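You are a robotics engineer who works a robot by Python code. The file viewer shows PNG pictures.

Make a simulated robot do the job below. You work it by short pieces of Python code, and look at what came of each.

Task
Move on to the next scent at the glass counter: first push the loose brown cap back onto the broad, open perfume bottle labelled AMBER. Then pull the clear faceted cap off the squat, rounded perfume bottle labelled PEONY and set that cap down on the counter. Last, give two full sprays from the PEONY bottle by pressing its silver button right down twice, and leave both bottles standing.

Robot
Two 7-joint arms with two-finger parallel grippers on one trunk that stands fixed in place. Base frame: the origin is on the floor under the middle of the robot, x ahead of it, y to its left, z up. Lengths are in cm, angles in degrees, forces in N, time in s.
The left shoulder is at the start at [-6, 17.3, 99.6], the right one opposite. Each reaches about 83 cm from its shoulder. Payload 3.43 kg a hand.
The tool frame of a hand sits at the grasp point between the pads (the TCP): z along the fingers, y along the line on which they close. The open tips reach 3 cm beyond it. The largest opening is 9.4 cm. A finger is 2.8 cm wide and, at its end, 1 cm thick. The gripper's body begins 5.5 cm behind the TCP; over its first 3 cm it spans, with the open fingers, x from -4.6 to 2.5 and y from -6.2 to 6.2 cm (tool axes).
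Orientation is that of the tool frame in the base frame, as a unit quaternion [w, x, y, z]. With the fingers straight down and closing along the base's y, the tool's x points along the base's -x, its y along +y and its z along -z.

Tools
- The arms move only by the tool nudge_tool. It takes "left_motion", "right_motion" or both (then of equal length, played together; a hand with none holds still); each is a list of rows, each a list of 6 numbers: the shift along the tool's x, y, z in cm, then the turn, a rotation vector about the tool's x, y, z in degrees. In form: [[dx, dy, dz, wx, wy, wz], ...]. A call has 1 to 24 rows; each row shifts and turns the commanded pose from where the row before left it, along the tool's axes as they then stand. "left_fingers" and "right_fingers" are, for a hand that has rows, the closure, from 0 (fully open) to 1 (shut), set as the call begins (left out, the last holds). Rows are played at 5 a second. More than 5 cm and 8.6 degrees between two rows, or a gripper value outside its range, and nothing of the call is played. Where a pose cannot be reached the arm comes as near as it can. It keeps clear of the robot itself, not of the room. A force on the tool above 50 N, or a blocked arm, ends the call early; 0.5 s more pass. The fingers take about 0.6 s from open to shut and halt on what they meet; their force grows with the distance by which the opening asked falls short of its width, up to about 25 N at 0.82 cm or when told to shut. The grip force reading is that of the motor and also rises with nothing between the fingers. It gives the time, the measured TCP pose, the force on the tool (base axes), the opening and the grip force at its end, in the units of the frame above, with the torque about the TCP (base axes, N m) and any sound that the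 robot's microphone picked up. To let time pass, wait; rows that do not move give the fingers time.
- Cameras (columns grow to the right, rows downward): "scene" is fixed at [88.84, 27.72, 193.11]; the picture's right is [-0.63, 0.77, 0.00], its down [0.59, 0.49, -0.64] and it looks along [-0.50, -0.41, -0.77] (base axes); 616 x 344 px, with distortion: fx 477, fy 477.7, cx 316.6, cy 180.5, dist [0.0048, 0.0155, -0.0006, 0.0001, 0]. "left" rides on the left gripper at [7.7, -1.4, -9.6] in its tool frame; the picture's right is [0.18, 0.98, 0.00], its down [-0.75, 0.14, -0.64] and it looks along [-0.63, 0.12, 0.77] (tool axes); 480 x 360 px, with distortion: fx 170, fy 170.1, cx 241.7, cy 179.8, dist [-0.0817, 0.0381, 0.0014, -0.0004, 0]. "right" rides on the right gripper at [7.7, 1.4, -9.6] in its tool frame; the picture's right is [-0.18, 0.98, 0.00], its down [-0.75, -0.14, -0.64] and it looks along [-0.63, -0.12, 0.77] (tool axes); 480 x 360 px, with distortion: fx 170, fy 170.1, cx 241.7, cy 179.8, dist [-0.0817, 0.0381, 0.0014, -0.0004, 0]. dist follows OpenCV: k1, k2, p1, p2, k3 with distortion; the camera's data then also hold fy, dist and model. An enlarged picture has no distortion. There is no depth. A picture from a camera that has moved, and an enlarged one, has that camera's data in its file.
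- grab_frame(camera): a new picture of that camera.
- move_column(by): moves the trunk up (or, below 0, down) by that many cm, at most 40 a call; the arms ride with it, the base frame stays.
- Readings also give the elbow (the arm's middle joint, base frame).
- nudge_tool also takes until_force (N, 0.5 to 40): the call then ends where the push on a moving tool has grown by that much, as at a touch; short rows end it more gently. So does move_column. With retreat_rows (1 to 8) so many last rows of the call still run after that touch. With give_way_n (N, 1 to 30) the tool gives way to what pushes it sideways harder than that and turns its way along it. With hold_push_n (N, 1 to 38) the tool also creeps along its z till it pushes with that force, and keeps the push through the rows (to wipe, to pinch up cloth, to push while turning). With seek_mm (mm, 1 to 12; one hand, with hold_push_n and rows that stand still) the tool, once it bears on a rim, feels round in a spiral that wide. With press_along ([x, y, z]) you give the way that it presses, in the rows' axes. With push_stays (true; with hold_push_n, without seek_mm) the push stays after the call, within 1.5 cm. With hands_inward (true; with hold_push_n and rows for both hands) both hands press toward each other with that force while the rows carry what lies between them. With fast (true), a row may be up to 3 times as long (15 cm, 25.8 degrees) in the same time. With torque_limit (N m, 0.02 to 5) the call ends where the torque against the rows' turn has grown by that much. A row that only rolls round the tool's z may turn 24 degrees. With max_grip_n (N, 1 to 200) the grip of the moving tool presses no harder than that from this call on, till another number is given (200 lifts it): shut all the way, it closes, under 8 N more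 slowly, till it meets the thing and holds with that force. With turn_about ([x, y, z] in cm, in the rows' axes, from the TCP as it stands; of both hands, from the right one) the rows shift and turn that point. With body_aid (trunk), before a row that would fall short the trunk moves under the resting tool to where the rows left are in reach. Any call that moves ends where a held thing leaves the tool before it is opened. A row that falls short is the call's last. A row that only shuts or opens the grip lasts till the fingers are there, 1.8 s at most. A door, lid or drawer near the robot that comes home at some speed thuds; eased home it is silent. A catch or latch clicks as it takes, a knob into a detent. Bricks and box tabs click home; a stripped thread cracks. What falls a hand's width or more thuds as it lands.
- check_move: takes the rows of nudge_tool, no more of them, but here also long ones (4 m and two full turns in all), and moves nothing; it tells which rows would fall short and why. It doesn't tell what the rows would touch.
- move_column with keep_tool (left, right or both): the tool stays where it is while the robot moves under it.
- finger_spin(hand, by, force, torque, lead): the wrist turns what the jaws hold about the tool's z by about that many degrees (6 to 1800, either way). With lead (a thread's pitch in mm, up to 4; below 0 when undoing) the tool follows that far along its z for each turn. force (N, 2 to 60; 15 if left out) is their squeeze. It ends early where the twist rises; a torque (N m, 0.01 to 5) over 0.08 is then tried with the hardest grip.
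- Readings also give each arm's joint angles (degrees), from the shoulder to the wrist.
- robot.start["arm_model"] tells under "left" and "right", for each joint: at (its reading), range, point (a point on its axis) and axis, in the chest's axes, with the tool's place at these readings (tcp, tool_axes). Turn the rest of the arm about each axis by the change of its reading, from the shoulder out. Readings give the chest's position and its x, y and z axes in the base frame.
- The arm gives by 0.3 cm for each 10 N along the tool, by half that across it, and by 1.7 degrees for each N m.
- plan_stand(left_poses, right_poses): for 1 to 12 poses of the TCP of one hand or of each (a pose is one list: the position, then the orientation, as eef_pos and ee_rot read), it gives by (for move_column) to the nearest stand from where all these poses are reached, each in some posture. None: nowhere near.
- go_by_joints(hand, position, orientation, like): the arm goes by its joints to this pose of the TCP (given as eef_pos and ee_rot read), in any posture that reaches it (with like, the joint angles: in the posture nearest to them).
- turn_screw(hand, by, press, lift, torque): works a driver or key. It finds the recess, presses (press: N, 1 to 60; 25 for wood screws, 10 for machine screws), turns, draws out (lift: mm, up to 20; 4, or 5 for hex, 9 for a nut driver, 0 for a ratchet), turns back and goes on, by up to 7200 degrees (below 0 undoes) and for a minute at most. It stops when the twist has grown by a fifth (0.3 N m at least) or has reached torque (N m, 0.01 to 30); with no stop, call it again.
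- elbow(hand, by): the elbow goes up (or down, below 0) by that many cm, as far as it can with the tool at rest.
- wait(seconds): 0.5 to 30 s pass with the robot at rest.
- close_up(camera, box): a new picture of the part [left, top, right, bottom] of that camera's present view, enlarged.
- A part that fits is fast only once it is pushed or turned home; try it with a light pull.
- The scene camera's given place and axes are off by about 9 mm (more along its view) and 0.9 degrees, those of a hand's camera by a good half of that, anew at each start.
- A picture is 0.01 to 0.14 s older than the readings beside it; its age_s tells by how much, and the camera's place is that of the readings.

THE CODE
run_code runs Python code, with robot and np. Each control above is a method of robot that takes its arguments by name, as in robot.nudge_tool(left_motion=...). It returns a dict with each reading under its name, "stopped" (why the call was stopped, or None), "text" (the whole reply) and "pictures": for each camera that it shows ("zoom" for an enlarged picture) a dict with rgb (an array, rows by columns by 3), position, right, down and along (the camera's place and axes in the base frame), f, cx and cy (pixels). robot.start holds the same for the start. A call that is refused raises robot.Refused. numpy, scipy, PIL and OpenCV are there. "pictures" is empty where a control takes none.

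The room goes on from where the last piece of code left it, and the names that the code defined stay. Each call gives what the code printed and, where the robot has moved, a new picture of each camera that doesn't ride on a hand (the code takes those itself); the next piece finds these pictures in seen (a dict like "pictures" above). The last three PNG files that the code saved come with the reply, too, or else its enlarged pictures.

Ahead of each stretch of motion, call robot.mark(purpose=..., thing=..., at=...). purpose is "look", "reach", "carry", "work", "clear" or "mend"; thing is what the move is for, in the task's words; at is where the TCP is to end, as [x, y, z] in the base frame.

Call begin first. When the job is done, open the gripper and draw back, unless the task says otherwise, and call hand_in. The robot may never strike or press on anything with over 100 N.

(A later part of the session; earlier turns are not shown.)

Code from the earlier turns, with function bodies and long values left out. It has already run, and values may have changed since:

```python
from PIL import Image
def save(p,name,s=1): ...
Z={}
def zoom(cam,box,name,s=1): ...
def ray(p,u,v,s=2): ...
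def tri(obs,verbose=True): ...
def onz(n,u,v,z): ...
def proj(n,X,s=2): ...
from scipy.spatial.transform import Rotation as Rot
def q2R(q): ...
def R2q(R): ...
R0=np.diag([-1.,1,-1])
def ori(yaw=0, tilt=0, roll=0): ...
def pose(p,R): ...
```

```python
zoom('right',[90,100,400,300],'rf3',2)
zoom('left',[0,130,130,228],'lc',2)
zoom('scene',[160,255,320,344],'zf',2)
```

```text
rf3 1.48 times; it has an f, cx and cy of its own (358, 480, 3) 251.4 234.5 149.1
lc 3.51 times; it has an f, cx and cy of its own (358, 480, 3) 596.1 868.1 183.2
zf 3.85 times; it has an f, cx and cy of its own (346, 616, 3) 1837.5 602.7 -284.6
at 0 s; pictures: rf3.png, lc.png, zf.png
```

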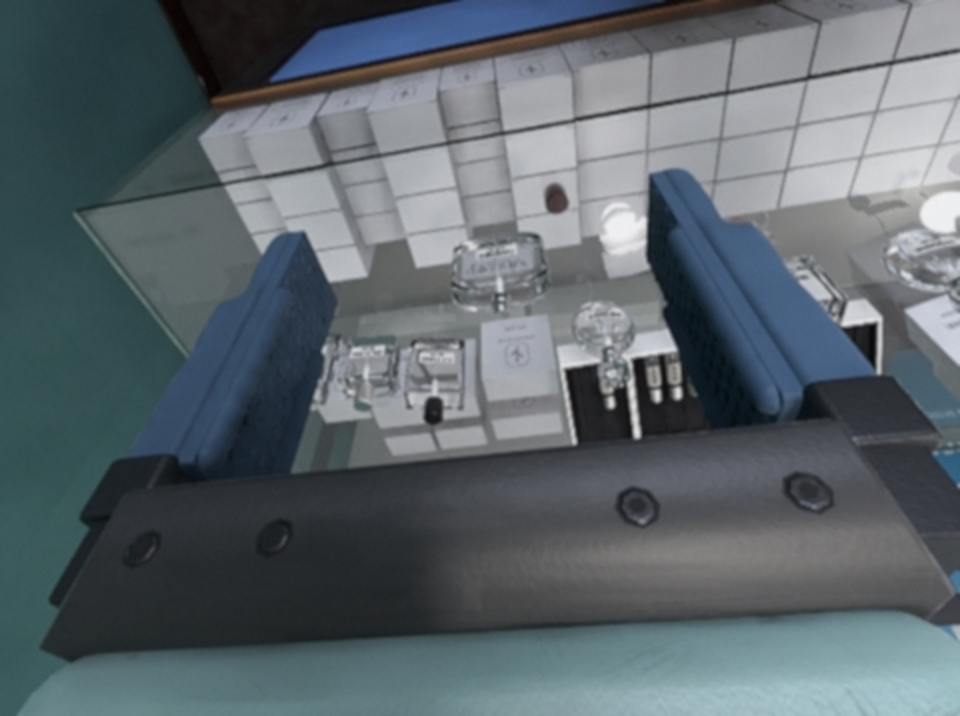

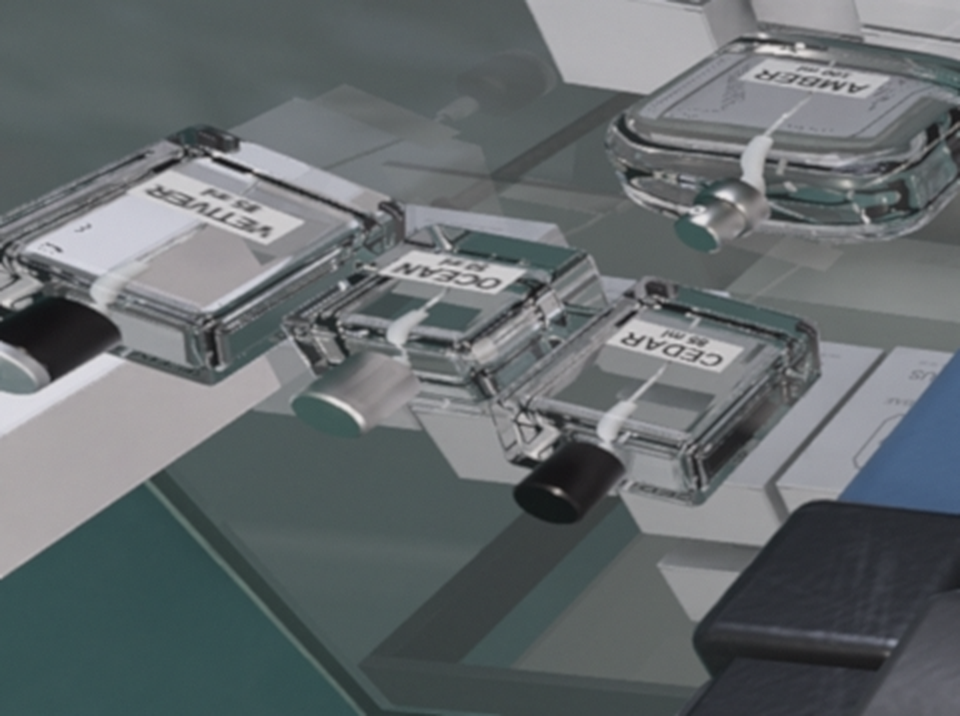

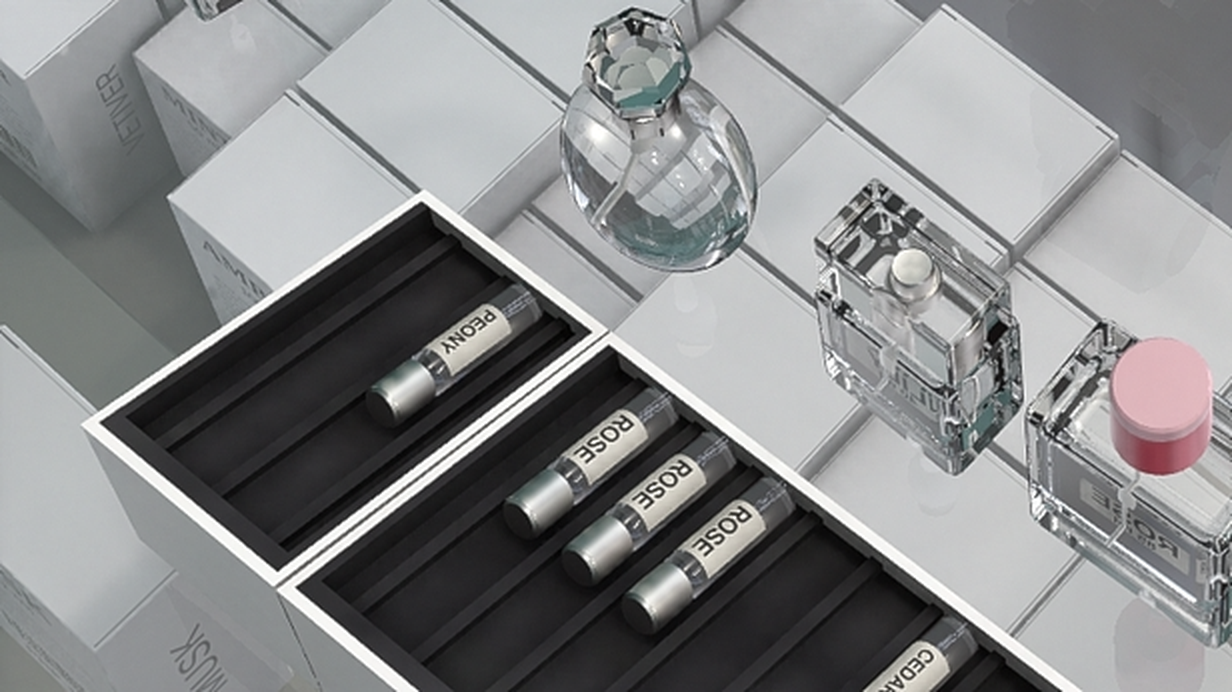

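```python
from scipy.optimize import least_squares
S=dict(robot.start)
def tool(h,st=None):
    st=st or S
    return np.array(st[h+'_eef_pos'],float), q2R(st[h+'_ee_rot'])
for n,p in Z.items():
    cam='scene' if abs(p['position'][2]-193.11)<.1 else ('left' if p['position'][1]>-10 else 'right')
    p['cam']=cam; p['T']={h:tool(h) for h in('left','right')}; p['w']={h:S[h+'_gripper_width'] for h in('left','right')}
def zoom(cam,box,name,s=2):
    r=robot.close_up(camera=cam,box=[int(round(b)) for b in box]); z=r['pictures']['zoom']; Z[name]=z; save(z,name+'.png',s)
    z['cam']=cam; z['T']={h:tool(h) for h in('left','right')}; z['w']={h:S[h+'_gripper_width'] for h in('left','right')}
    return z
CAL={c:np.zeros(6) for c in('scene','left','right')}
def campose(n,cal=None):
    cal=cal or CAL
    p=Z[n];c=cal[p['cam']]
    Rc=np.array([p['right'],p['down'],p['along']]).T
    return np.array(p['position'])+Rc@c[:3], Rc@Rot.from_rotvec(np.radians(c[3:])).as_matrix()
def proj(n,X,s=2,cal=None):
    p=Z[n];o,Rc=campose(n,cal);d=(np.array(X)-o)@Rc
    return np.stack([(p['cx']+p['f']*d[...,0]/d[...,2]+0.5)*s-0.5,(p['cy']+p['f']*d[...,1]/d[...,2]+0.5)*s-0.5],-1)
def ray(n,u,v,s=2):
    p=Z[n];o,Rc=campose(n);u=(u+0.5)/s-0.5; v=(v+0.5)/s-0.5
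    d=Rc@np.array([(u-p['cx'])/p['f'],(v-p['cy'])/p['f'],1]);return o,d/np.linalg.norm(d)
def tri(obs,verbose=True):
    A=np.zeros((3,3));b=np.zeros(3);R=[]
    for n,u,v in obs:
        o,d=ray(n,u,v);M=np.eye(3)-np.outer(d,d);A+=M;b+=M@o;R.append((o,M))
    X=np.linalg.solve(A,b)
    if verbose: print(np.round(X,2),[round(float(np.linalg.norm(M@(X-o))),2) for o,M in R])
    return X
def onz(n,u,v,z):
    o,d=ray(n,u,v);return o+d*(z-o[2])/d[2]
F={'cap':[('za',864,405),('ra',549,221),('la',727,238)],
'amb':[('za',427,163),('ra',331,660),('la',232,616)],
'ced':[('zd',565,405),('rf1',721,528),('lc',546,501)],
'oce':[('zd',476,296),('rf1',585,503),('lc',326,414)],
'rose':[('zc',530,321),('lb',564,375)],
'tray':[('zb',112,430),('rb',236,503)],
'corner':[('ze',586,24),('rf1',22,132)],
'jas':[('zc',1027,592),('lb',835,373),('rf2',876,360)],
'b1':[('la',803,479),('ra',644,379)],'b2':[('la',772,322),('ra',638,243)],'b3':[('la',737,140),('ra',629,83)],'b4':[('la',441,97),('ra',364,127)],'b5':[('la',496,280),('ra',388,282)],
'tray2':[('lb',755,372),('rf2',692,394)]}
# hand features: (pic,hand,kind,sx,sy,u,v)
HF=[('rf1','right','tip',1,-1,469,168),('rf1','right','tip',-1,-1,536,303),('rf2','right','tip',1,1,244,119),('rf2','right','tip',-1,1,237,283),
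('lf1','left','tip',1,-1,303,169),('lf1','left','tip',-1,-1,305,253),('lf1','left','tip',1,1,645,224),('lf1','left','tip',-1,1,612,297),
('hr','right','tip',-1,-1,461,528),('hr','right','tip',1,-1,508,493),('hr','right','tip',-1,1,660,641),
('hl','left','tip',-1,-1,377,478),('hl','left','tip',1,-1,425,428),('hl','left','tip',-1,1,638,635),
('lf1','left','so',1,-1,163,459),('lf1','left','si',1,-1,327,474),('lf1','left','si',1,1,682,508),('lf1','left','so',1,1,813,519),
('rf3','right','so',1,-1,141,548),('rf3','right','si',1,-1,274,537),('rf3','right','si',1,1,637,506),('rf3','right','so',1,1,809,492)]
def bundle():
    global CAL,P,G
    names=list(F); X0=np.array([tri(F[k],False) for k in names])
    g0=np.array([1.2,3.0,2.3,-6.3,2.5,4.2])
    def unpack(x): return {'scene':x[:6],'left':x[6:12],'right':x[12:18]},x[18:24],x[24:].reshape(-1,3)
    def res(x,show=False):
        cal,g,X=unpack(x);r=[]
        for k,Xk in zip(names,X):
            for n,u,v in F[k]:
                e=proj(n,Xk,cal=cal)-[u,v]; sg=np.hypot(1.5,2*Z[n]['f']*0.0008*(Z[n]['cam']!='scene'))
                r+=list(e/sg)
                if show and np.linalg.norm(e)>4: print(k,n,np.round(e,1))
        for n,h,kind,sx,sy,u,v in HF:
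            t,R=Z[n]['T'][h]
            L=[sx*g[0],sy*Z[n]['w'][h]/2,g[1]] if kind=='tip' else [g[2],sy*(g[4] if kind=='si' else g[5]),g[3]]
            e=proj(n,t+R@L,cal=cal)-[u,v]; r+=list(e/2)
            if show and np.linalg.norm(e)>4: print(n,h,kind,sx,sy,np.round(e,1))
        r+=list(cal['scene']/[.6,.6,1,.6,.6,.6])+list(cal['left']/.33)+list(cal['right']/.33)+list((g-g0)/[.3,.05,.5,1,1,1])
        return np.array(r)
    s=least_squares(res,np.r_[CAL['scene'],CAL['left'],CAL['right'],g0,X0.ravel()],loss='soft_l1')
    CAL,G,X=unpack(s.x);res(s.x,True);P=dict(zip(names,X))
    sd=np.sqrt(np.diag(np.linalg.inv(s.jac.T@s.jac)))
    for c in CAL: print(c,np.round(CAL[c],2))
    print('G',np.round(G,2),'cost',s.cost)
    for i,k in enumerate(names): print(k,np.round(P[k],2),np.round(sd[24+3*i:27+3*i],2))
bundle()
```

```text
cap ra [ -0.1 -14.6]
amb ra [ -0.3 -12.7]
amb la [-0.8  4.1]
ced lc [-0.   4.4]
oce rf1 [-4.  -2.5]
tray rb [ 5.8 -2.4]
b1 ra [ 0.1 13.4]
b2 ra [ 0.1 15.9]
b3 ra [ 0.1 22.9]
b4 ra [ 0.1 26.9]
b5 ra [ 0.1 16. ]
hr right tip -1 1 [-4.1 -1.6]
scene [ 0.63 -0.12  1.69 -0.04  0.53 -0.37]
left [-0.11 -0.24  0.34  0.65 -0.43  0.6 ]
right [-0.3  -0.74  0.52 -0.51 -0.26 -0.01]
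G [ 1.33  2.98  2.46 -6.17  2.11  3.86] cost 86.39747562665754
cap [ 40.97 -21.02  93.77] [0.16 0.07 0.17]
amb [ 45.9  -26.97 101.71] [0.13 0.07 0.16]
ced [ 58.53 -36.06 101.83] [0.15 0.15 0.27]
oce [ 56.97 -43.28 100.38] [0.16 0.17 0.27]
rose [ 54.41   0.17 101.09] [0.16 0.08 0.2 ]
tray [ 61.27 -22.19  94.93] [0.18 0.13 0.29]
corner [ 34.94 -65.5   91.99] [0.21 0.3  0.34]
jas [ 52.4   12.01 100.93] [0.16 0.09 0.19]
b1 [ 44.96 -19.43  95.69] [0.22 0.07 0.18]
b2 [ 41.46 -19.4   95.67] [0.2  0.07 0.17]
b3 [ 37.9  -19.4   95.56] [0.19 0.06 0.16]
b4 [ 38.2  -24.84  95.14] [0.2  0.07 0.16]
b5 [ 41.73 -24.79  95.23] [0.2  0.08 0.17]
tray2 [59.56 10.42 94.82] [0.45 0.19 0.35]
at 0 s; pictures: none, as the robot has not moved
```

```python
for k in ['b1','b2','b3','b4','b5']: F.pop(k)
bundle()
print('peony cap',tri([('zb',462,215),('rb',480,530)]))
print('peony body',tri([('zb',498,400),('rb',428,345)]))
print('lily btn',tri([('zc',227,178),('lb',388,330)]))
for uv in [(180,72),(108,150),(275,290),(347,205)]: print(onz('zc',*uv,100.5))
for uv in [(331,352),(443,368),(471,218),(368,207)]: print(onz('lb',*uv,100.5),onz('lb',*uv,92))
```

```text
oce rf1 [-2.8  3. ]
rf1 right tip -1 -1 [-1.   3.9]
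hr right tip -1 1 [-3.5 -2. ]
scene [ 0.88 -0.09  1.68 -0.03  0.39 -0.5 ]
left [-0.13 -0.22  0.35  0.59 -0.33  0.38]
right [-0.31 -0.68  0.5  -0.21 -0.19 -0.09]
G [ 1.34  2.98  2.46 -6.19  2.11  3.85] cost 21.732100553617688
cap [ 41.04 -20.97  93.83] [0.13 0.07 0.15]
amb [ 45.98 -26.9  101.76] [0.11 0.07 0.14]
ced [ 58.61 -35.97 101.81] [0.15 0.12 0.21]
oce [ 57.09 -43.17 100.41] [0.15 0.14 0.21]
rose [ 54.41   0.27 101.18] [0.14 0.08 0.18]
tray [ 61.24 -22.21  94.67] [0.16 0.1  0.22]
corner [ 34.96 -65.76  91.62] [0.18 0.29 0.3 ]
jas [ 52.32  12.08 100.91] [0.15 0.1  0.19]
tray2 [59.45 10.5  94.78] [0.32 0.18 0.33]
[ 56.19 -17.51 100.73] [0.01, 0.01]
peony cap [ 56.19317646 -17.51065371 100.7291799 ]
[ 56.44 -17.37  94.75] [0.07, 0.07]
peony body [ 56.44254638 -17.36883011  94.74687172]
[55.33 -7.88 98.94] [0.05, 0.05]
lily btn [55.33421527 -7.87883883 98.93876504]
[ 54.60614698  -9.93527778 100.5       ]
[ 57.0710554   -9.84989027 100.5       ]
[ 57.18915858  -4.70915573 100.5       ]
[ 54.65110916  -4.84153369 100.5       ]
[ 55.50487764  -9.95041395 100.5       ] [ 64.92415007 -12.58669998  92.        ]
[ 55.65818904  -5.06085274 100.5       ] [65.12065061 -6.31970733 92.        ]
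[ 46.84220768  -4.23601294 100.5       ] [53.8211315  -5.26250308 92.        ]
[ 47.00610198  -8.20075101 100.5       ] [ 54.03119624 -10.34414194  92.        ]
at 0 s; pictures: none, as the robot has not moved
```

```python
from PIL import ImageDraw
import itertools
def hand_boxes(h,w):
    B={}
    for s in(-1,1):
        y=lambda a,b:sorted([s*(w/2+a),s*(w/2+b)])
        B['tip%d'%s]=[[-1.4,1.4],y(0,1.0),[0.3,3]]
        B['fin%d'%s]=[[-1.5,1.5],y(0,1.5),[-5.5,0.3]]
        B['car%d'%s]=[[-1.6,1.6],y(0,1.5),[-7.2,-4.5]]
    B['rail']=[[-2.5,2.5],[-4.7,4.7],[-7.7,-5.5]]
    B['house']=[[-2.6,2.6],[-4.8,4.8],[-10.8,-7.7]]
    B['bump']=[[-4.6,-2.5],[-1.8,1.8],[-10.8,-6.8]]
    B['wrist']=[[-3.3,3.3],[-3.3,3.3],[-17,-10.8]]
    B['wrist2']=[[-4.5,4.5],[-4.5,4.5],[-24.5,-17]]
    cy=1.4 if h=='right' else -1.4
    B['cam']=[[6.7,10.0],[cy-1.6,cy+1.6],[-12.2,-8.6]]
    B['stalk']=[[3,8],[cy*.7-.9,cy*.7+.9],[-13.5,-10.5]]
    return B
def overlay(n,boxes,out,col=(255,0,0)):
    im=Image.open(n+'.png').convert('RGB');d=ImageDraw.Draw(im)
    for (t,R,b) in boxes:
        C=list(itertools.product(*[(0,1)]*3))
        for c1 in C:
            for c2 in C:
                if c1<c2 and sum(a!=b_ for a,b_ in zip(c1,c2))==1:
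                    p1=proj(n,t+R@[b[i][c1[i]] for i in range(3)]);p2=proj(n,t+R@[b[i][c2[i]] for i in range(3)])
                    d.line([tuple(p1),tuple(p2)],fill=col)
    im.save(out)
t,R=tool('right');overlay('hr',[(t,R,b) for b in hand_boxes('right',9.4).values()],'o1.png')
ZC=91.6
OBJ={'amber':[[44.5,47.5],[-31.5,-22.3],[ZC,99.7]],'ambcap':[[44.9,47.1],[-28,-25.8],[99.7,102.2]],
'lily':[[53.8,56.9],[-10.55,-5.2],[ZC,99.5]],'rose':[[52.6,56.3],[-3.1,3.6],[ZC,98.5]],'rosecap':[[53,55.9],[-1.2,1.8],[98.5,101.2]],
'tray':[[60.2,73],[-22.3,10.6],[ZC,94.8]],'cedar':[[56.5,60.7],[-39,-33],[ZC,101.9]],'jas':[[50,54.6],[9,15.2],[ZC,102.7]]}
I3=np.eye(3);O3=np.zeros(3)
overlay('zf',[(O3,I3,b) for b in OBJ.values()],'o2.png')
overlay('za',[(O3,I3,b) for b in OBJ.values()],'o3.png')
```

```text
at 0 s; pictures: o1.png, o2.png, o3.png
```

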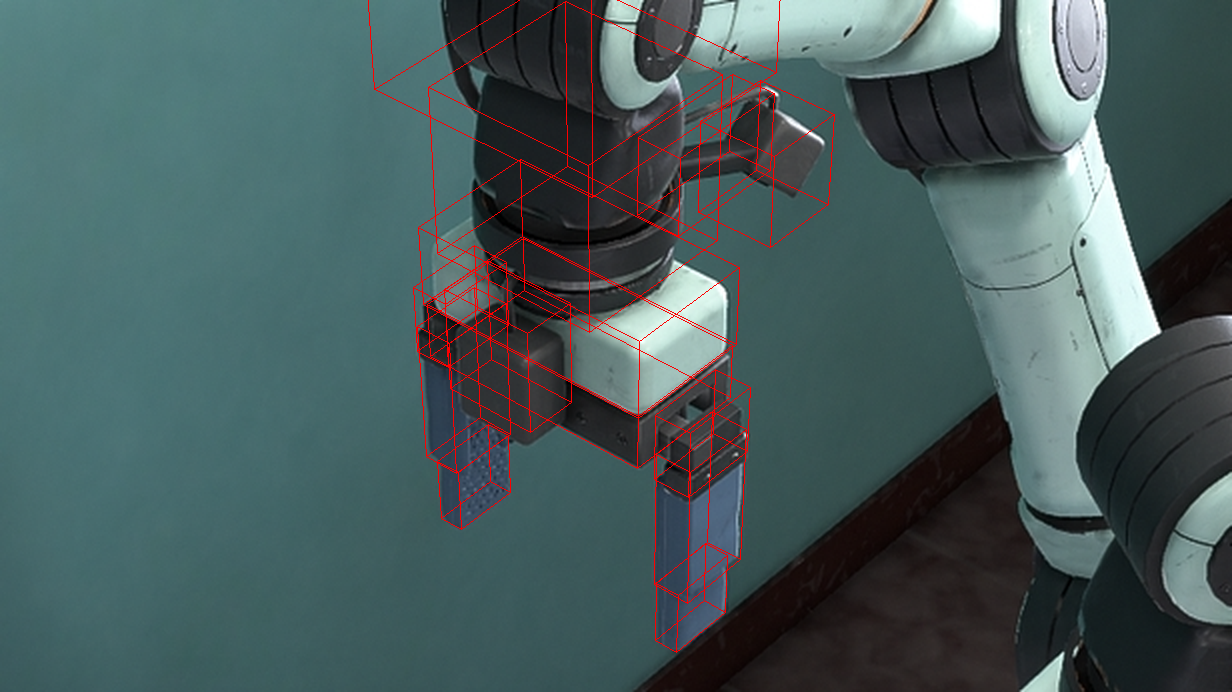

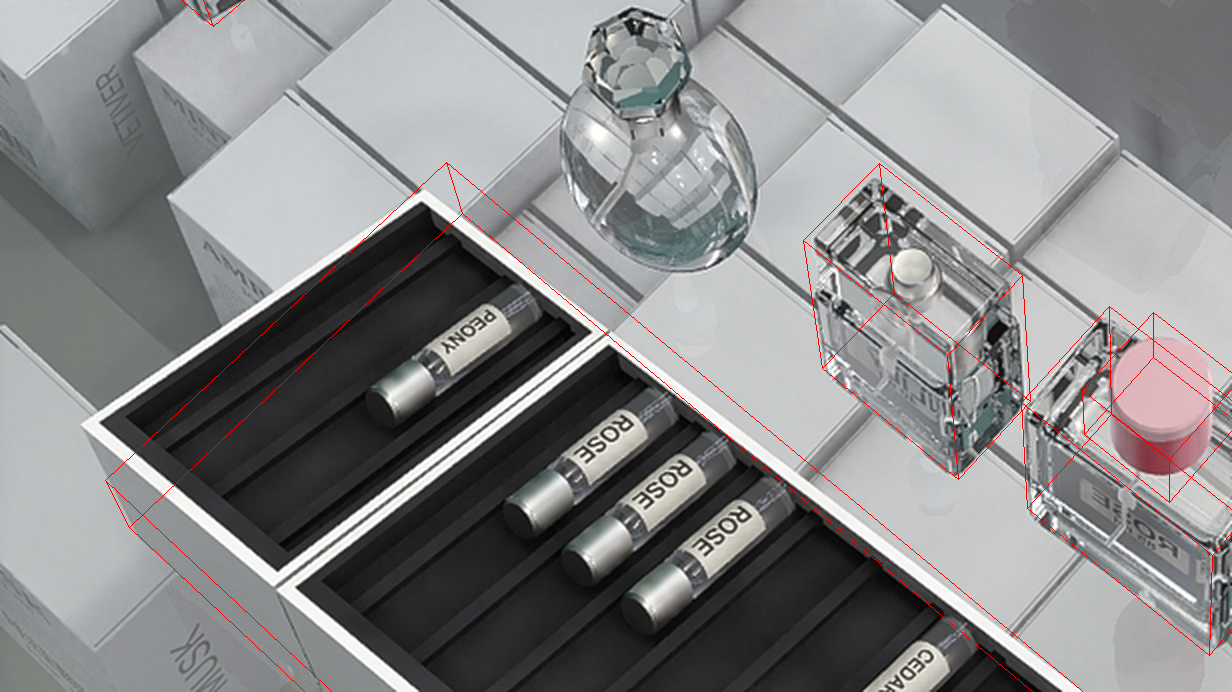

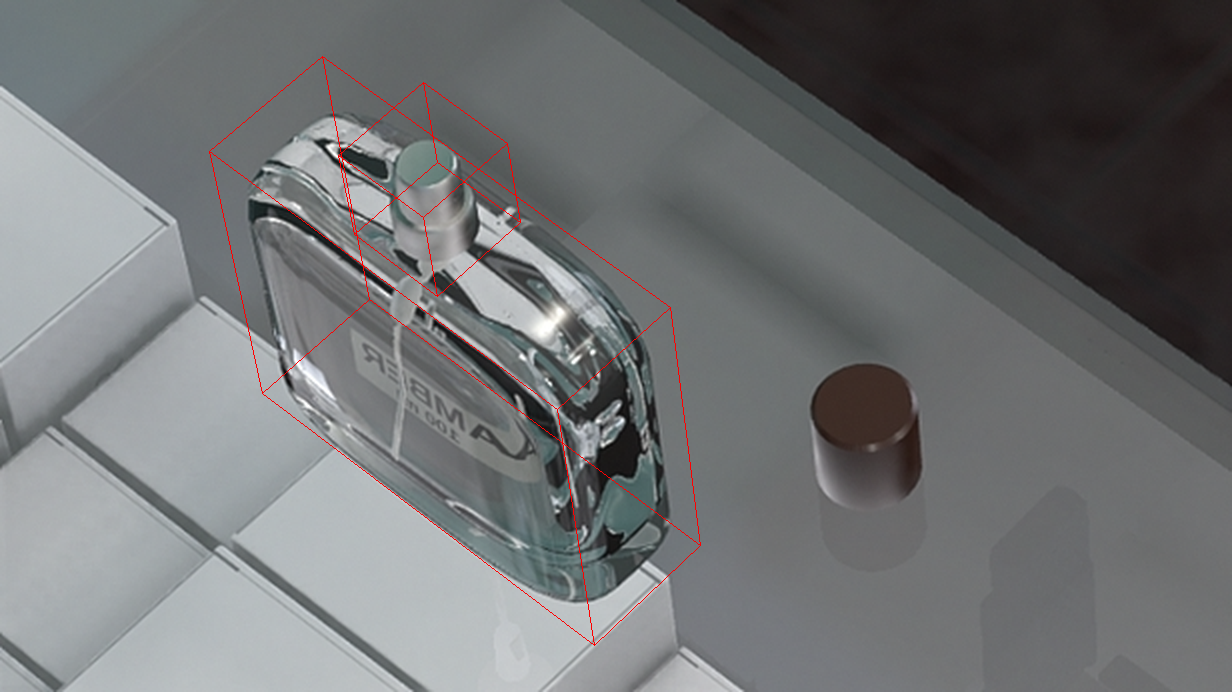

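```python
AM=robot.start['arm_model']
def fk(h,q,st=None):
    st=st or S
    m=AM[h];R=np.eye(3);t=np.zeros(3);pts=[]
    for i in range(7):
        p=np.array(m['point'][i]);a=np.array(m['axis'][i]);a=a/np.linalg.norm(a)
        pts.append(R@p+t)
        Ri=Rot.from_rotvec(a*np.radians(q[i]-m['at'][i])).as_matrix()
        t=R@(p-Ri@p)+t;R=R@Ri
    C=np.array(st['chest axes']).T;c=np.array(st['chest position'])
    return c+C@(R@np.array(m['tcp'])+t), C@R@np.array(m['tool_axes']).T, np.array([c+C@p for p in pts])
for h in('left','right'):
    a,b,c=fk(h,S[h+'_joint angles']);print(np.round(a,2),np.round(b,3).tolist(),np.round(c[3],2))
def ik(h,p,R,q0):
    lo,hi=np.array(AM[h]['range']).T
    def res(q):
        a,b,_=fk(h,q);return np.r_[a-p,np.degrees(Rot.from_matrix(b.T@R).as_rotvec())*.5,(q-q0)*0.004]
    s=least_squares(res,np.clip(q0,lo+1,hi-1),bounds=(lo,hi));return s.x,np.linalg.norm(s.fun[:6])
def boxpts(b,d=0.8):
    g=[np.linspace(x[0],x[1],max(2,int(np.ceil((x[1]-x[0])/d))+1)) for x in b]
    Pp=np.array(np.meshgrid(*g)).reshape(3,-1).T;b=np.array(b)
    return Pp[(np.isclose(Pp,b[:,0])|np.isclose(Pp,b[:,1])).any(1)]
def sdbox(Pp,b):
    b=np.array(b);q=np.abs(Pp-b.mean(1))-(b[:,1]-b[:,0])/2
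    return np.linalg.norm(np.maximum(q,0),axis=1)+np.minimum(q.max(1),0)
_hp={}
def hpts(h,w):
    k=(h,round(w,1))
    if k not in _hp:_hp[k]=np.vstack([boxpts(b,1.0) for b in hand_boxes(h,w).values()])
    return _hp[k]
OBJ['tray']=[[60.8,73],[-22.3,10.6],[ZC,94.8]]
OBJ['counter']=[[35,90],[-66,66],[0,ZC]]
def clr_env(h,w,t,R,skip=()):
    Pp=t+hpts(h,w)@R.T
    d={k:sdbox(Pp,b).min() for k,b in OBJ.items() if k not in skip};k=min(d,key=d.get);return round(float(d[k]),2),k
def clr_hh(h1,w1,t1,R1,h2,w2,t2,R2):
    Pp=(t1+hpts(h1,w1)@R1.T-t2)@R2
    d={k:sdbox(Pp,b).min() for k,b in hand_boxes(h2,w2).items()};k=min(d,key=d.get);return round(float(d[k]),2),k
PB=np.array([56.3,-17.45,94.9]);PC=np.array([56.3,-17.45,100.9])
SH={'left':np.array([-6,17.3,99.6]),'right':np.array([-6,-17.3,99.6])}
def cands(h,X,w,dz,yaws,tilts):
    out=[]
    for y in yaws:
        for t in tilts:
            for ro in(0,180):
                R=ori(y,t,ro);p=X-dz*R[:,2]
                if np.linalg.norm(p-20.5*R[:,2]+[0,0,3*(X[2]>100)]-SH[h])>60.5: continue
                c=clr_env(h,w,p,R)
                if c[0]>0.6: out.append((y,t,ro,p,R,c))
    return out
for hh,hw in(('left','right'),('right','left')):
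    H=cands(hh,PB,8.2 if hh=='left' else 7.2,1.7,range(-30,91,10),range(35,76,10));W=cands(hw,PC,4.6,1.9,range(-70,91,10),range(30,71,10))
    print(hh,'holds',[(a[0],a[1],a[2],a[5]) for a in H])
    res=[]
    for a in H:
        for b in W:
            if (hh=='left' and b[0]<a[0]) or (hh=='right' and b[0]>a[0]-30): continue
            c=clr_hh(hw,4.6,b[3],b[4],hh,6.8,a[3],a[4])
            if c[0]>1.2: res.append((a[:3],a[5],b[:3],b[5],c))
    for ra in(0,180):
        for rb in(0,180):
            rr=[r for r in res if r[0][2]==ra and r[2][2]==rb and r[3][0]>1.2]
            rr.sort(key=lambda r:(r[2][1],abs(r[0][0]-r[2][0])));print(ra,rb,len(rr))
            for r in rr[:5]:print('   ',r)
```

```text
[ 29.72   0.97 121.47] [[-1.0, -0.0, 0.002], [-0.0, 1.0, -0.003], [-0.002, -0.003, -1.0]] [  6.84  15.79 129.37]
[ 25.76 -25.61 124.01] [[-1.0, -0.001, -0.0], [-0.001, 1.0, -0.001], [0.0, -0.001, -1.0]] [ -0.38 -27.4  129.95]
left holds [(-10, 45, 0, (0.79, 'lily')), (-10, 45, 180, (0.79, 'lily')), (-10, 55, 0, (0.71, 'amber')), (-10, 55, 180, (0.71, 'amber')), (-10, 65, 180, (0.71, 'amber')), (-10, 75, 180, (0.71, 'amber'))]
0 0 0
0 180 0
180 0 0
180 180 6
    ((-10, 75, 180), (0.71, 'amber'), (50, 40, 180), (3.71, 'lily'), (1.62, 'cam'))
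    ((-10, 75, 180), (0.71, 'amber'), (60, 40, 180), (3.98, 'lily'), (2.35, 'cam'))
    ((-10, 75, 180), (0.71, 'amber'), (50, 50, 180), (2.32, 'ambcap'), (1.63, 'cam'))
    ((-10, 65, 180), (0.71, 'amber'), (60, 50, 180), (2.85, 'ambcap'), (1.28, 'rail'))
    ((-10, 75, 180), (0.71, 'amber'), (60, 50, 180), (2.85, 'ambcap'), (2.55, 'rail'))
right holds [(-10, 35, 0, (1.26, 'lily')), (-10, 35, 180, (1.26, 'lily')), (-10, 45, 0, (1.28, 'lily')), (-10, 45, 180, (1.28, 'lily')), (-10, 55, 0, (1.02, 'counter')), (-10, 55, 180, (1.21, 'amber')), (-10, 65, 180, (1.21, 'amber')), (-10, 75, 180, (1.06, 'counter')), (0, 35, 0, (1.43, 'counter')), (0, 35, 180, (1.43, 'counter')), (10, 35, 0, (1.43, 'counter')), (10, 35, 180, (1.43, 'counter')), (10, 45, 0, (0.8, 'amber')), (10, 45, 180, (0.8, 'amber')), (20, 35, 180, (0.88, 'amber'))]
0 0 0
0 180 0
180 0 2
    ((-10, 75, 180), (1.06, 'counter'), (-70, 60, 0), (1.24, 'rose'), (2.08, 'cam'))
    ((-10, 75, 180), (1.06, 'counter'), (-70, 70, 0), (1.23, 'rose'), (1.31, 'house'))
180 180 1
    ((-10, 75, 180), (1.06, 'counter'), (-70, 60, 180), (1.77, 'lily'), (2.08, 'cam'))
at 0 s; pictures: none, as the robot has not moved
```

```python
def rowto(t0,R0_,t1,R1):
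    return [float(x) for x in np.r_[R0_.T@(np.array(t1)-t0),np.degrees(Rot.from_matrix(R0_.T@R1).as_rotvec())]]
def longrows(h,poses,start=None):
    t,R=start or tool(h);out=[]
    for t1,R1 in poses:
        out.append(rowto(t,R,t1,R1));t,R=np.array(t1,float),R1
    return out
for y,t,ro in [(-8,70,180),(-10,72,180),(-12,72,180),(-10,72,165),(-10,72,195),(-8,70,195),(-8,70,205)]:
    RL=ori(y,t,ro);pL=PB-1.8*RL[:,2]
    q,e=ik('left',pL,RL,np.array([-70,-10,-20,70,0,50,-140]))
    print('L',y,t,ro,clr_env('left',8.0,pL,RL),clr_env('left',8.0,pL,RL,('amber','lily')),np.round(q),round(e,2))
    for y2,t2,r2 in[(45,35,180),(55,40,180),(65,45,180),(75,45,0),(80,50,0)]:
        RR=ori(y2,t2,r2);pR=PC-1.9*RR[:,2]
        print('     R',y2,t2,r2,clr_hh('right',4.6,pR,RR,'left',6.8,pL,RL),clr_env('right',4.6,pR,RR))
for y2,t2,r2 in[(45,35,180),(55,40,180),(65,45,180),(70,50,180),(75,45,0),(80,50,0)]:
    RR=ori(y2,t2,r2);pR=PC-1.9*RR[:,2]
    q,e=ik('right',pR+[0,0,3],RR,np.array([0,40,0,30,-40,80,150 if r2 else -30]))
    print(y2,t2,r2,np.round(q),round(e,2),np.linalg.norm(pR+[0,0,3]-20.5*RR[:,2]-SH['right']),robot.plan_stand(right_poses=[pose(pR,RR),pose(pR+[0,0,3],RR)])['text'])
RL=ori(-10,72,180);pL=PB-1.8*RL[:,2];RR=ori(55,40,180);pR=PC-1.9*RR[:,2]
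Lp=[([33,-2,116],ori(-5,25,-60)),([38,-8,110],ori(-10,50,-120)),(pL-8*RL[:,2],RL),(pL,RL),(pL,RL),(pL,RL)]
Rp=[([40,-30,115],ori(0,0,30)),([46,-32,110],ori(55,20,130)),([50,-30,108],RR),(pR-6*RR[:,2],RR),(pR,RR),(pR+[0,0,3],RR)]
print(robot.check_move(left_motion=longrows('left',Lp),right_motion=longrows('right',Rp))['text'])
```

```text
L -8 70 180 (0.54, 'amber') (1.57, 'counter') [ -47.   56.  -13.   79. -120.   37.  -54.] 0.02
     R 45 35 180 (0.37, 'cam') (3.56, 'lily')
     R 55 40 180 (0.95, 'cam') (3.84, 'lily')
     R 65 45 180 (1.93, 'cam') (3.98, 'ambcap')
     R 75 45 0 (2.32, 'rail') (2.65, 'amber')
     R 80 50 0 (2.37, 'rail') (2.7, 'cedar')
L -10 72 180 (0.81, 'amber') (1.58, 'counter') [ -43.   55.   -7.   81. -128.   40.  -52.] 0.02
     R 45 35 180 (0.81, 'cam') (3.56, 'lily')
     R 55 40 180 (1.49, 'cam') (3.84, 'lily')
     R 65 45 180 (2.38, 'cam') (3.98, 'ambcap')
     R 75 45 0 (2.62, 'rail') (2.65, 'amber')
     R 80 50 0 (2.68, 'rail') (2.7, 'cedar')
L -12 72 180 (0.74, 'lily') (1.58, 'counter') [ -73.   75.  -66.   82.   18.  -12. -152.] 0.01
     R 45 35 180 (0.96, 'cam') (3.56, 'lily')
     R 55 40 180 (1.58, 'cam') (3.84, 'lily')
     R 65 45 180 (2.44, 'rail') (3.98, 'ambcap')
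     R 75 45 0 (2.68, 'rail') (2.65, 'amber')
     R 80 50 0 (2.75, 'rail') (2.7, 'cedar')
L -10 72 165 (0.41, 'counter') (0.41, 'counter') [ -74.   77.  -68.   81.   25.  -10. -141.] 0.01
     R 45 35 180 (2.53, 'rail') (3.56, 'lily')
     R 55 40 180 (2.22, 'rail') (3.84, 'lily')
     R 65 45 180 (2.06, 'rail') (3.98, 'ambcap')
     R 75 45 0 (2.16, 'rail') (2.65, 'amber')
     R 80 50 0 (2.2, 'fin1') (2.7, 'cedar')
L -10 72 195 (0.41, 'counter') (0.41, 'counter') [ -44.   55.  -10.   81. -128.   39.  -65.] 0.02
     R 45 35 180 (-0.2, 'cam') (3.56, 'lily')
     R 55 40 180 (0.57, 'cam') (3.84, 'lily')
     R 65 45 180 (1.3, 'cam') (3.98, 'ambcap')
     R 75 45 0 (2.06, 'cam') (2.65, 'amber')
     R 80 50 0 (2.58, 'cam') (2.7, 'cedar')
L -8 70 195 (0.35, 'amber') (0.4, 'counter') [ -49.   56.  -16.   79. -119.   36.  -68.] 0.02
     R 45 35 180 (-0.5, 'cam') (3.56, 'lily')
     R 55 40 180 (0.1, 'cam') (3.84, 'lily')
     R 65 45 180 (0.74, 'cam') (3.98, 'ambcap')
     R 75 45 0 (1.46, 'cam') (2.65, 'amber')
     R 80 50 0 (1.99, 'cam') (2.7, 'cedar')
L -8 70 205 (-0.29, 'counter') (-0.29, 'counter') [ -49.   56.  -17.   79. -119.   35.  -78.] 0.02
     R 45 35 180 (-1.13, 'cam') (3.56, 'lily')
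     R 55 40 180 (-0.25, 'cam') (3.84, 'lily')
     R 65 45 180 (0.55, 'cam') (3.98, 'ambcap')
     R 75 45 0 (1.37, 'cam') (2.65, 'amber')
     R 80 50 0 (1.79, 'cam') (2.7, 'cedar')
45 35 180 [ 10.  33.  24.  53. -10.  63. 136.] 0.01 58.56705588809421 by: 0.0
55 40 180 [ 15.  37.  30.  49.  -6.  67. 123.] 0.01 59.36033342506493 by: None
65 45 180 [ 17.  43.  36.  38.  -4.  77. 112.] 0.0 60.89353175395461 by: None
70 50 180 [ 17.  48.  39.  31.  -2.  82. 107.] 0.0 61.63575789475159 by: None
75 45 0 [  9.  54.  34.  13.  -5.  95. -76.] 0.9 63.49467398290374 by: None
80 50 0 [ 11.  56.  37.  13.  -2.  97. -80.] 1.72 64.49176982835779 by: None
left hand would fall short: row 3, 4, 5, 6 (row 3: the arm would meet the robot's body; short by 15.0 cm and 56.0 degrees; another posture of the arm reaches the last pose; with body_aid the robot looks for a place from which the rows are in reach)
at 0 s; pictures: scene
```

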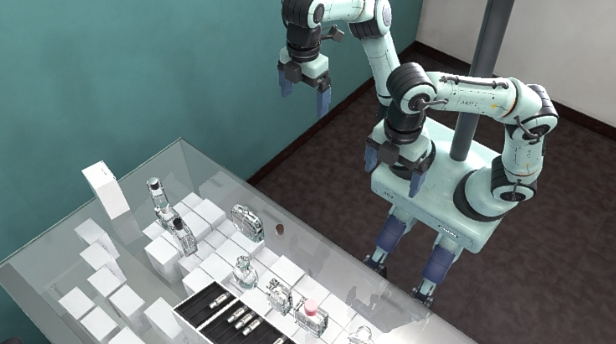

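```python
RL=ori(-10,72,180);pL=PB-1.8*RL[:,2]
for sg in(-1,1):
    Lp=[([33,-2,116],ori(-5,25,60*sg)),([38,-8,110],ori(-10,50,120*sg)),(pL-8*RL[:,2],RL),(pL,RL)]
    print(sg,robot.check_move(left_motion=longrows('left',Lp))['text'])
    Lp=[([33,2,116],ori(-5,15,90*sg)),([38,-2,110],ori(-10,40,179*sg)),(pL-8*RL[:,2],RL),(pL,RL)]
    print(sg,robot.check_move(left_motion=longrows('left',Lp))['text'])
for y2,t2 in[(45,35),(55,40),(55,45),(60,45),(65,45),(60,55),(70,55)]:
    RR=ori(y2,t2,180);pR=PC-1.9*RR[:,2]
    Rp=[([40,-30,115],ori(0,0,30)),([46,-32,110],ori(55,20,130)),([50,-30,108],RR),(pR-6*RR[:,2],RR),(pR,RR),(pR+[0,0,3],RR)]
    r=robot.check_move(right_motion=longrows('right',Rp));print(y2,t2,r['text'])
print({k:v for k,v in r.items() if k!='pictures'})
```

```text
-1 left hand would fall short: row 3, 4 (row 3: the arm would meet the robot's body; short by 15.0 cm and 56.0 degrees; another posture of the arm reaches the last pose; with body_aid the robot looks for a place from which the rows are in reach)
-1 left hand would fall short: row 3, 4 (row 3: the arm would meet the other arm; short by 18.4 cm and 29.0 degrees; another posture of the arm reaches the last pose; with body_aid the robot looks for a place from which the rows are in reach)
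1 every row is in reach
1 every row is in reach
45 35 every row is in reach
55 40 every row is in reach
55 45 every row is in reach
60 45 every row is in reach
65 45 every row is in reach
60 55 every row is in reach
70 55 every row is in reach
{'stopped': None, 'text': 'every row is in reach', 'every row is in reach': ''}
at 0 s; pictures: scene
```

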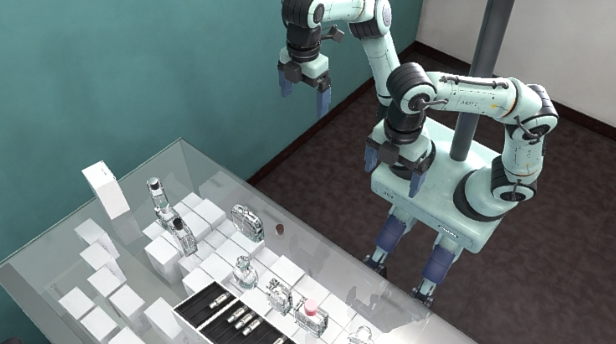

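```python
RL=ori(-10,72,180);pL=PB-1.8*RL[:,2]
for y2,t2 in[(20,30),(35,33),(45,35),(55,40),(55,45),(60,45),(65,45),(60,55),(70,55)]:
    RR=ori(y2,t2,180);pR=PC-1.9*RR[:,2]
    Lp=[([33,-2,116],ori(-5,25,60)),([38,-8,110],ori(-10,50,120)),(pL-8*RL[:,2],RL),(pL,RL),(pL,RL),(pL,RL)]
    Rp=[([40,-30,115],ori(0,0,30)),([46,-32,110],ori(55,20,130)),([50,-30,108],RR),(pR-6*RR[:,2],RR),(pR,RR),(pR+[0,0,3],RR)]
    r=robot.check_move(left_motion=longrows('left',Lp),right_motion=longrows('right',Rp));print(y2,t2,clr_hh('right',9.4,pR,RR,'left',9.4,pL,RL),r['text'])
```

```text
20 30 (-0.67, 'cam') every row is in reach
35 33 (-0.84, 'cam') every row is in reach
45 35 (-0.34, 'cam') every row is in reach
55 40 (0.18, 'cam') every row is in reach
55 45 (0.27, 'cam') every row is in reach
60 45 (0.57, 'rail') every row is in reach
65 45 (0.5, 'rail') every row is in reach
60 55 (0.6, 'rail') every row is in reach
70 55 (0.46, 'rail') every row is in reach
at 0 s; pictures: scene
```

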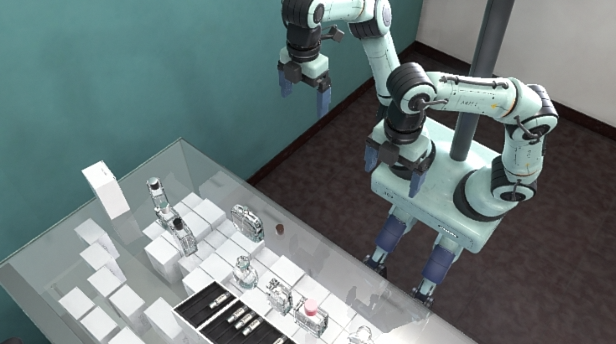

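```python
from scipy.spatial.transform import RotationSpline
from scipy.interpolate import PchipInterpolator
CMD={'left':(tool('left')[0],tool('left')[1]),'right':(tool('right')[0],tool('right')[1])}
def path(start,wps,step=3.0,ang=7.5,n=None,ease=0.5):
    ps=np.array([start[0]]+[w[0] for w in wps],float);Rs=Rot.from_matrix([start[1]]+[w[1] for w in wps])
    d=np.maximum(np.linalg.norm(np.diff(ps,axis=0),axis=1)/step,np.degrees((Rs[:-1].inv()*Rs[1:]).magnitude())/ang)
    s=np.r_[0,np.cumsum(np.maximum(d,1e-3))]
    fp=PchipInterpolator(s,ps);sl=__import__('scipy.spatial.transform',fromlist=['Slerp']).Slerp(s,Rs)
    n=n or int(np.ceil(s[-1]+(2*ease if s[-1]>1.5 else 0)))
    w=np.ones(n)
    if n>2: w[0]=w[-1]=1-ease
    u=np.minimum(np.cumsum(w)/w.sum()*s[-1],s[-1])
    return [(fp(x),sl(x).as_matrix()) for x in u]
def upd(r,show=True):
    for k,v in r.items():
        if k!='pictures': S[k]=v
    if show: print(r['text'])
    return r
def clo(w): return float(np.clip(1-w/9.4,0,1))
def go(h,wps,w=None,step=3.0,ang=7.5,n=None,start=None,show=True,**kw):
    st=start or CMD[h];ps=path(st,wps,step,ang,n);rows=longrows(h,ps,st)
    a={h+'_motion':rows}
    if w is not None:a[h+'_fingers']=clo(w)
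    r=upd(robot.nudge_tool(**a,**kw),show)
    CMD[h]=(np.array(wps[-1][0],float),wps[-1][1]) if not r['stopped'] else tool(h)
    return r
def rawpix(cam,X):
    import cv2
    p=robot.grab_frame(camera=cam)['pictures'][cam];c=CAL[cam]
    Rc=np.array([p['right'],p['down'],p['along']]).T;o=p['position']+Rc@c[:3];Rc=Rc@Rot.from_rotvec(np.radians(c[3:])).as_matrix()
    d=(np.array(X)-o)@Rc
    return cv2.projectPoints(d.reshape(1,3),np.zeros(3),np.zeros(3),np.array([[p['f'],0,p['cx']],[0,p['f'],p['cy']],[0,0,1.]]),np.array(p['dist'],float))[0].ravel()
def look(cam,X,half,name):
    u,v=rawpix(cam,X);W,H=(616,344) if cam=='scene' else (480,360);hv=half*H/W
    u=np.clip(u,half,W-half);v=np.clip(v,hv,H-hv)
    return zoom(cam,[u-half,v-hv,u+half,v+hv],name)
tgt=[41.04,-20.97,100.5]
wps=[([38.5,-21.7,108],R0),(tgt,R0)]
print([clr_env('right',w,*p) for p,w in zip(path(CMD['right'],wps),[9.4]*5+[4.4]*20)])
robot.mark(purpose='reach',thing='loose brown cap',at=[41.04,-20.97,95.1])
go('right',wps,w=4.4)
look('right',P['cap'],60,'r1a');look('right',P['amb'],60,'r1b');look('left',[42,-22,97],55,'l1a')
```

```text
[(24.41, 'ambcap'), (21.43, 'ambcap'), (18.51, 'ambcap'), (15.63, 'ambcap'), (12.82, 'ambcap'), (10.08, 'ambcap'), (7.5, 'ambcap'), (5.25, 'ambcap'), (3.84, 'amber'), (2.42, 'amber'), (2.02, 'amber')]
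clock: 2.6
left_eef_pos: [29.79, 0.84, 121.38]
left_ee_rot: [-0.001, 0.0, 1.0, -0.001]
left_contact_force: [0.1, -0.2, 0.5]
left_moment: [-0.01, 0.03, 0.03]
left_gripper_width: 9.37
left_gripper_force: 0.1
left_joint angles: [-60.8, 21.2, -21.9, 57.7, -13.7, 108.2, 34.7]
left_elbow: [6.85, 15.79, 129.41]
right_eef_pos: [41.06, -20.95, 100.52]
right_ee_rot: [0.0, 0.0, 1.0, 0.0]
right_contact_force: [0.0, -0.5, 0.2]
right_moment: [-0.02, -0.04, 0.01]
right_gripper_width: 4.42
right_gripper_force: 0.0
right_joint angles: [2.5, 19.6, 14.6, 80.8, -26.8, 76.7, 15.0]
right_elbow: [12.05, -27.13, 125.02]
right joints allow a turn about the tool's z of: [160.0, -200.0]
trunk travel left (down, up): [-27.4, 6.2]
chest position: [-9.01, 0.02, 100.09]
chest axes: [[0.989, 0.0, -0.1481], [0.0, 1.0, 0.0], [0.1481, 0.0, 0.989]]
at 3 s; pictures: scene, r1a.png, r1b.png, l1a.png
```

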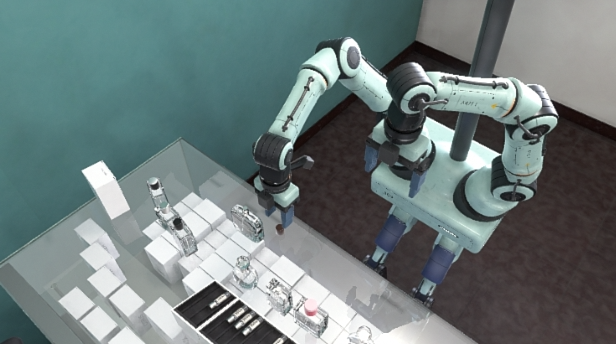

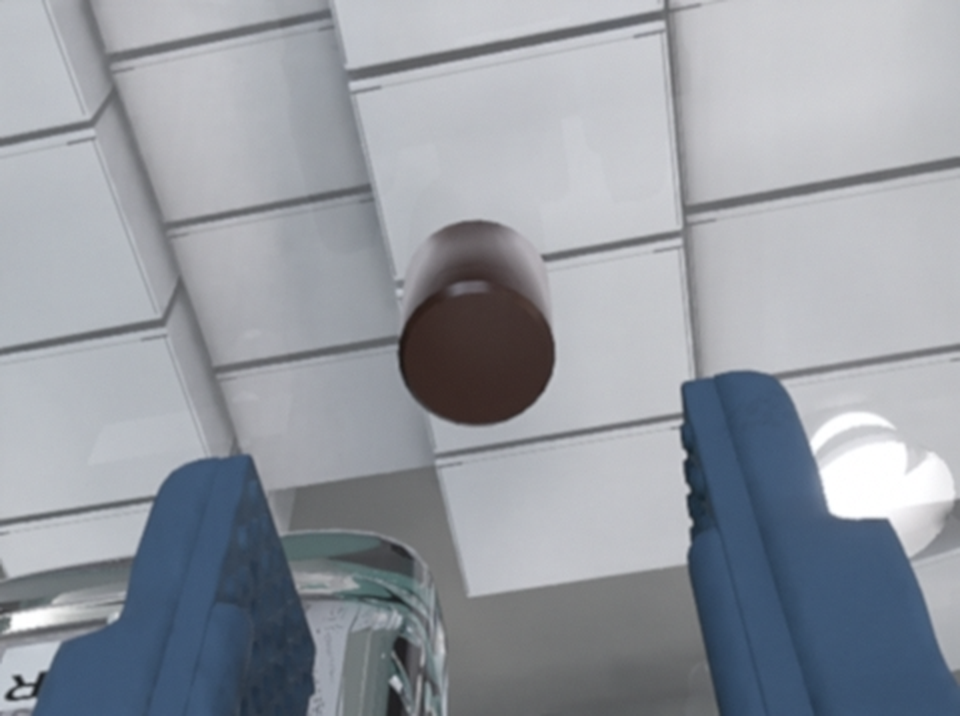

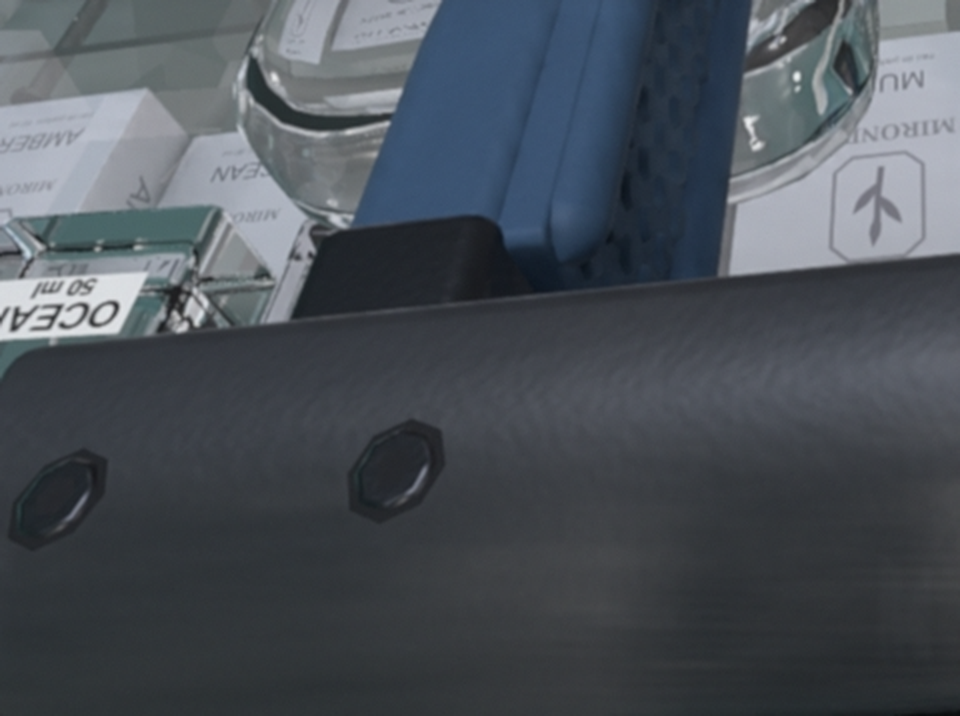

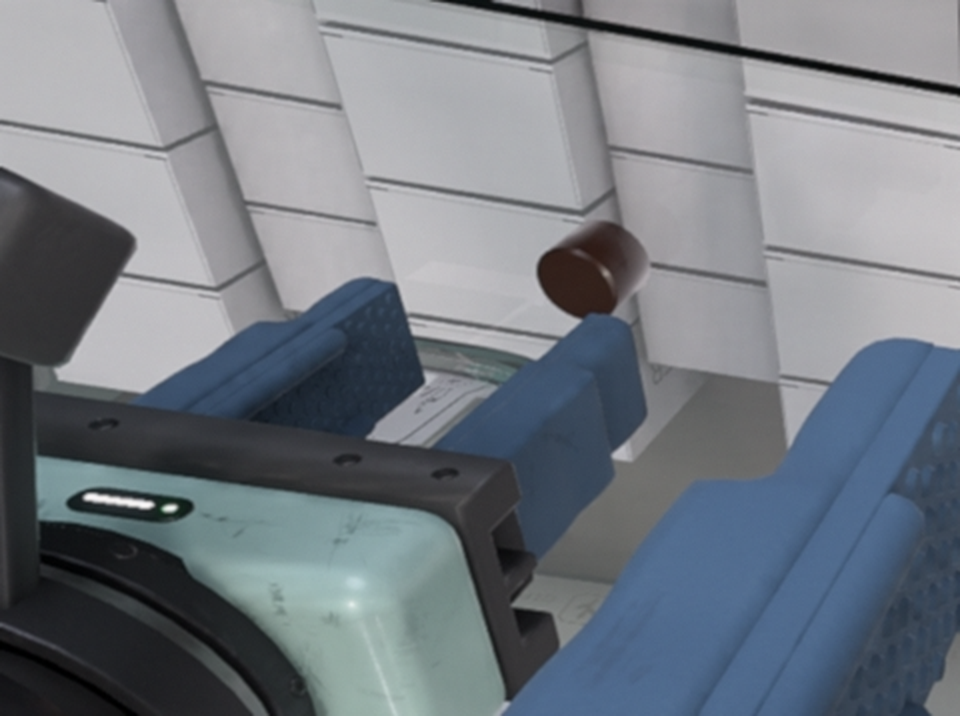

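```python
F['cap']+=[('r1a',477,357),('l1a',577,282)]
HF+=[('r1a','right','tip',1,-1,251,455),('r1a','right','tip',-1,-1,316,645),('r1a','right','tip',1,1,682,382),
('l1a','right','tip',1,-1,396,284),('l1a','right','tip',-1,-1,425,381),('l1a','right','si',1,-1,103,425),('l1a','right','si',1,1,347,460),('l1a','right','so',1,1,446,474),
('r1b','right','si',1,-1,396,470),('r1b','right','so',1,-1,57,499)]
bundle()
def circ(n,cs,out):
    im=Image.open(n+'.png').convert('RGB');d=ImageDraw.Draw(im);a=np.linspace(0,2*np.pi,60)
    for c,r in cs:
        d.line([tuple(p) for p in proj(n,np.array(c)+r*np.c_[np.cos(a),np.sin(a),0*a])],fill=(255,0,0))
    im.save(out)
c=P['cap'];a=P['amb']
cs=[(c-[0,0,.08],1.06),(c-[0,0,2.2],1.06),(a,0.6),(a-[0,0,1.05],.82),(a-[0,0,2.0],.82)]
circ('r1a',cs[:2],'o1.png');circ('za',cs,'o2.png');circ('la',cs,'o3.png')
```

```text
hl left tip -1 1 [-3.8 -2.5]
l1a right si 1 -1 [ 3.8 -2.2]
scene [ 0.69 -0.03  1.42 -0.02  0.49 -0.67]
left [-0.18 -0.12  0.36  0.91 -0.16  0.48]
right [-0.29 -0.58  0.49  0.12 -0.28 -0.17]
G [ 1.32  2.98  2.31 -6.18  2.14  3.9 ] cost 33.522626539717805
cap [ 41.   -20.99  93.59] [0.06 0.03 0.11]
amb [ 45.98 -26.94 101.52] [0.06 0.06 0.1 ]
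ced [ 58.66 -36.05 101.47] [0.11 0.1  0.12]
oce [ 57.13 -43.28 100.05] [0.11 0.12 0.12]
rose [ 54.4    0.33 100.96] [0.1  0.06 0.13]
tray [ 61.25 -22.23  94.33] [0.1  0.07 0.13]
corner [ 34.9  -66.04  91.33] [0.13 0.29 0.31]
jas [ 52.26  12.17 100.65] [0.11 0.07 0.15]
tray2 [59.5  10.63 94.42] [0.29 0.17 0.27]
at 3 s; pictures: o1.png, o2.png, o3.png
```

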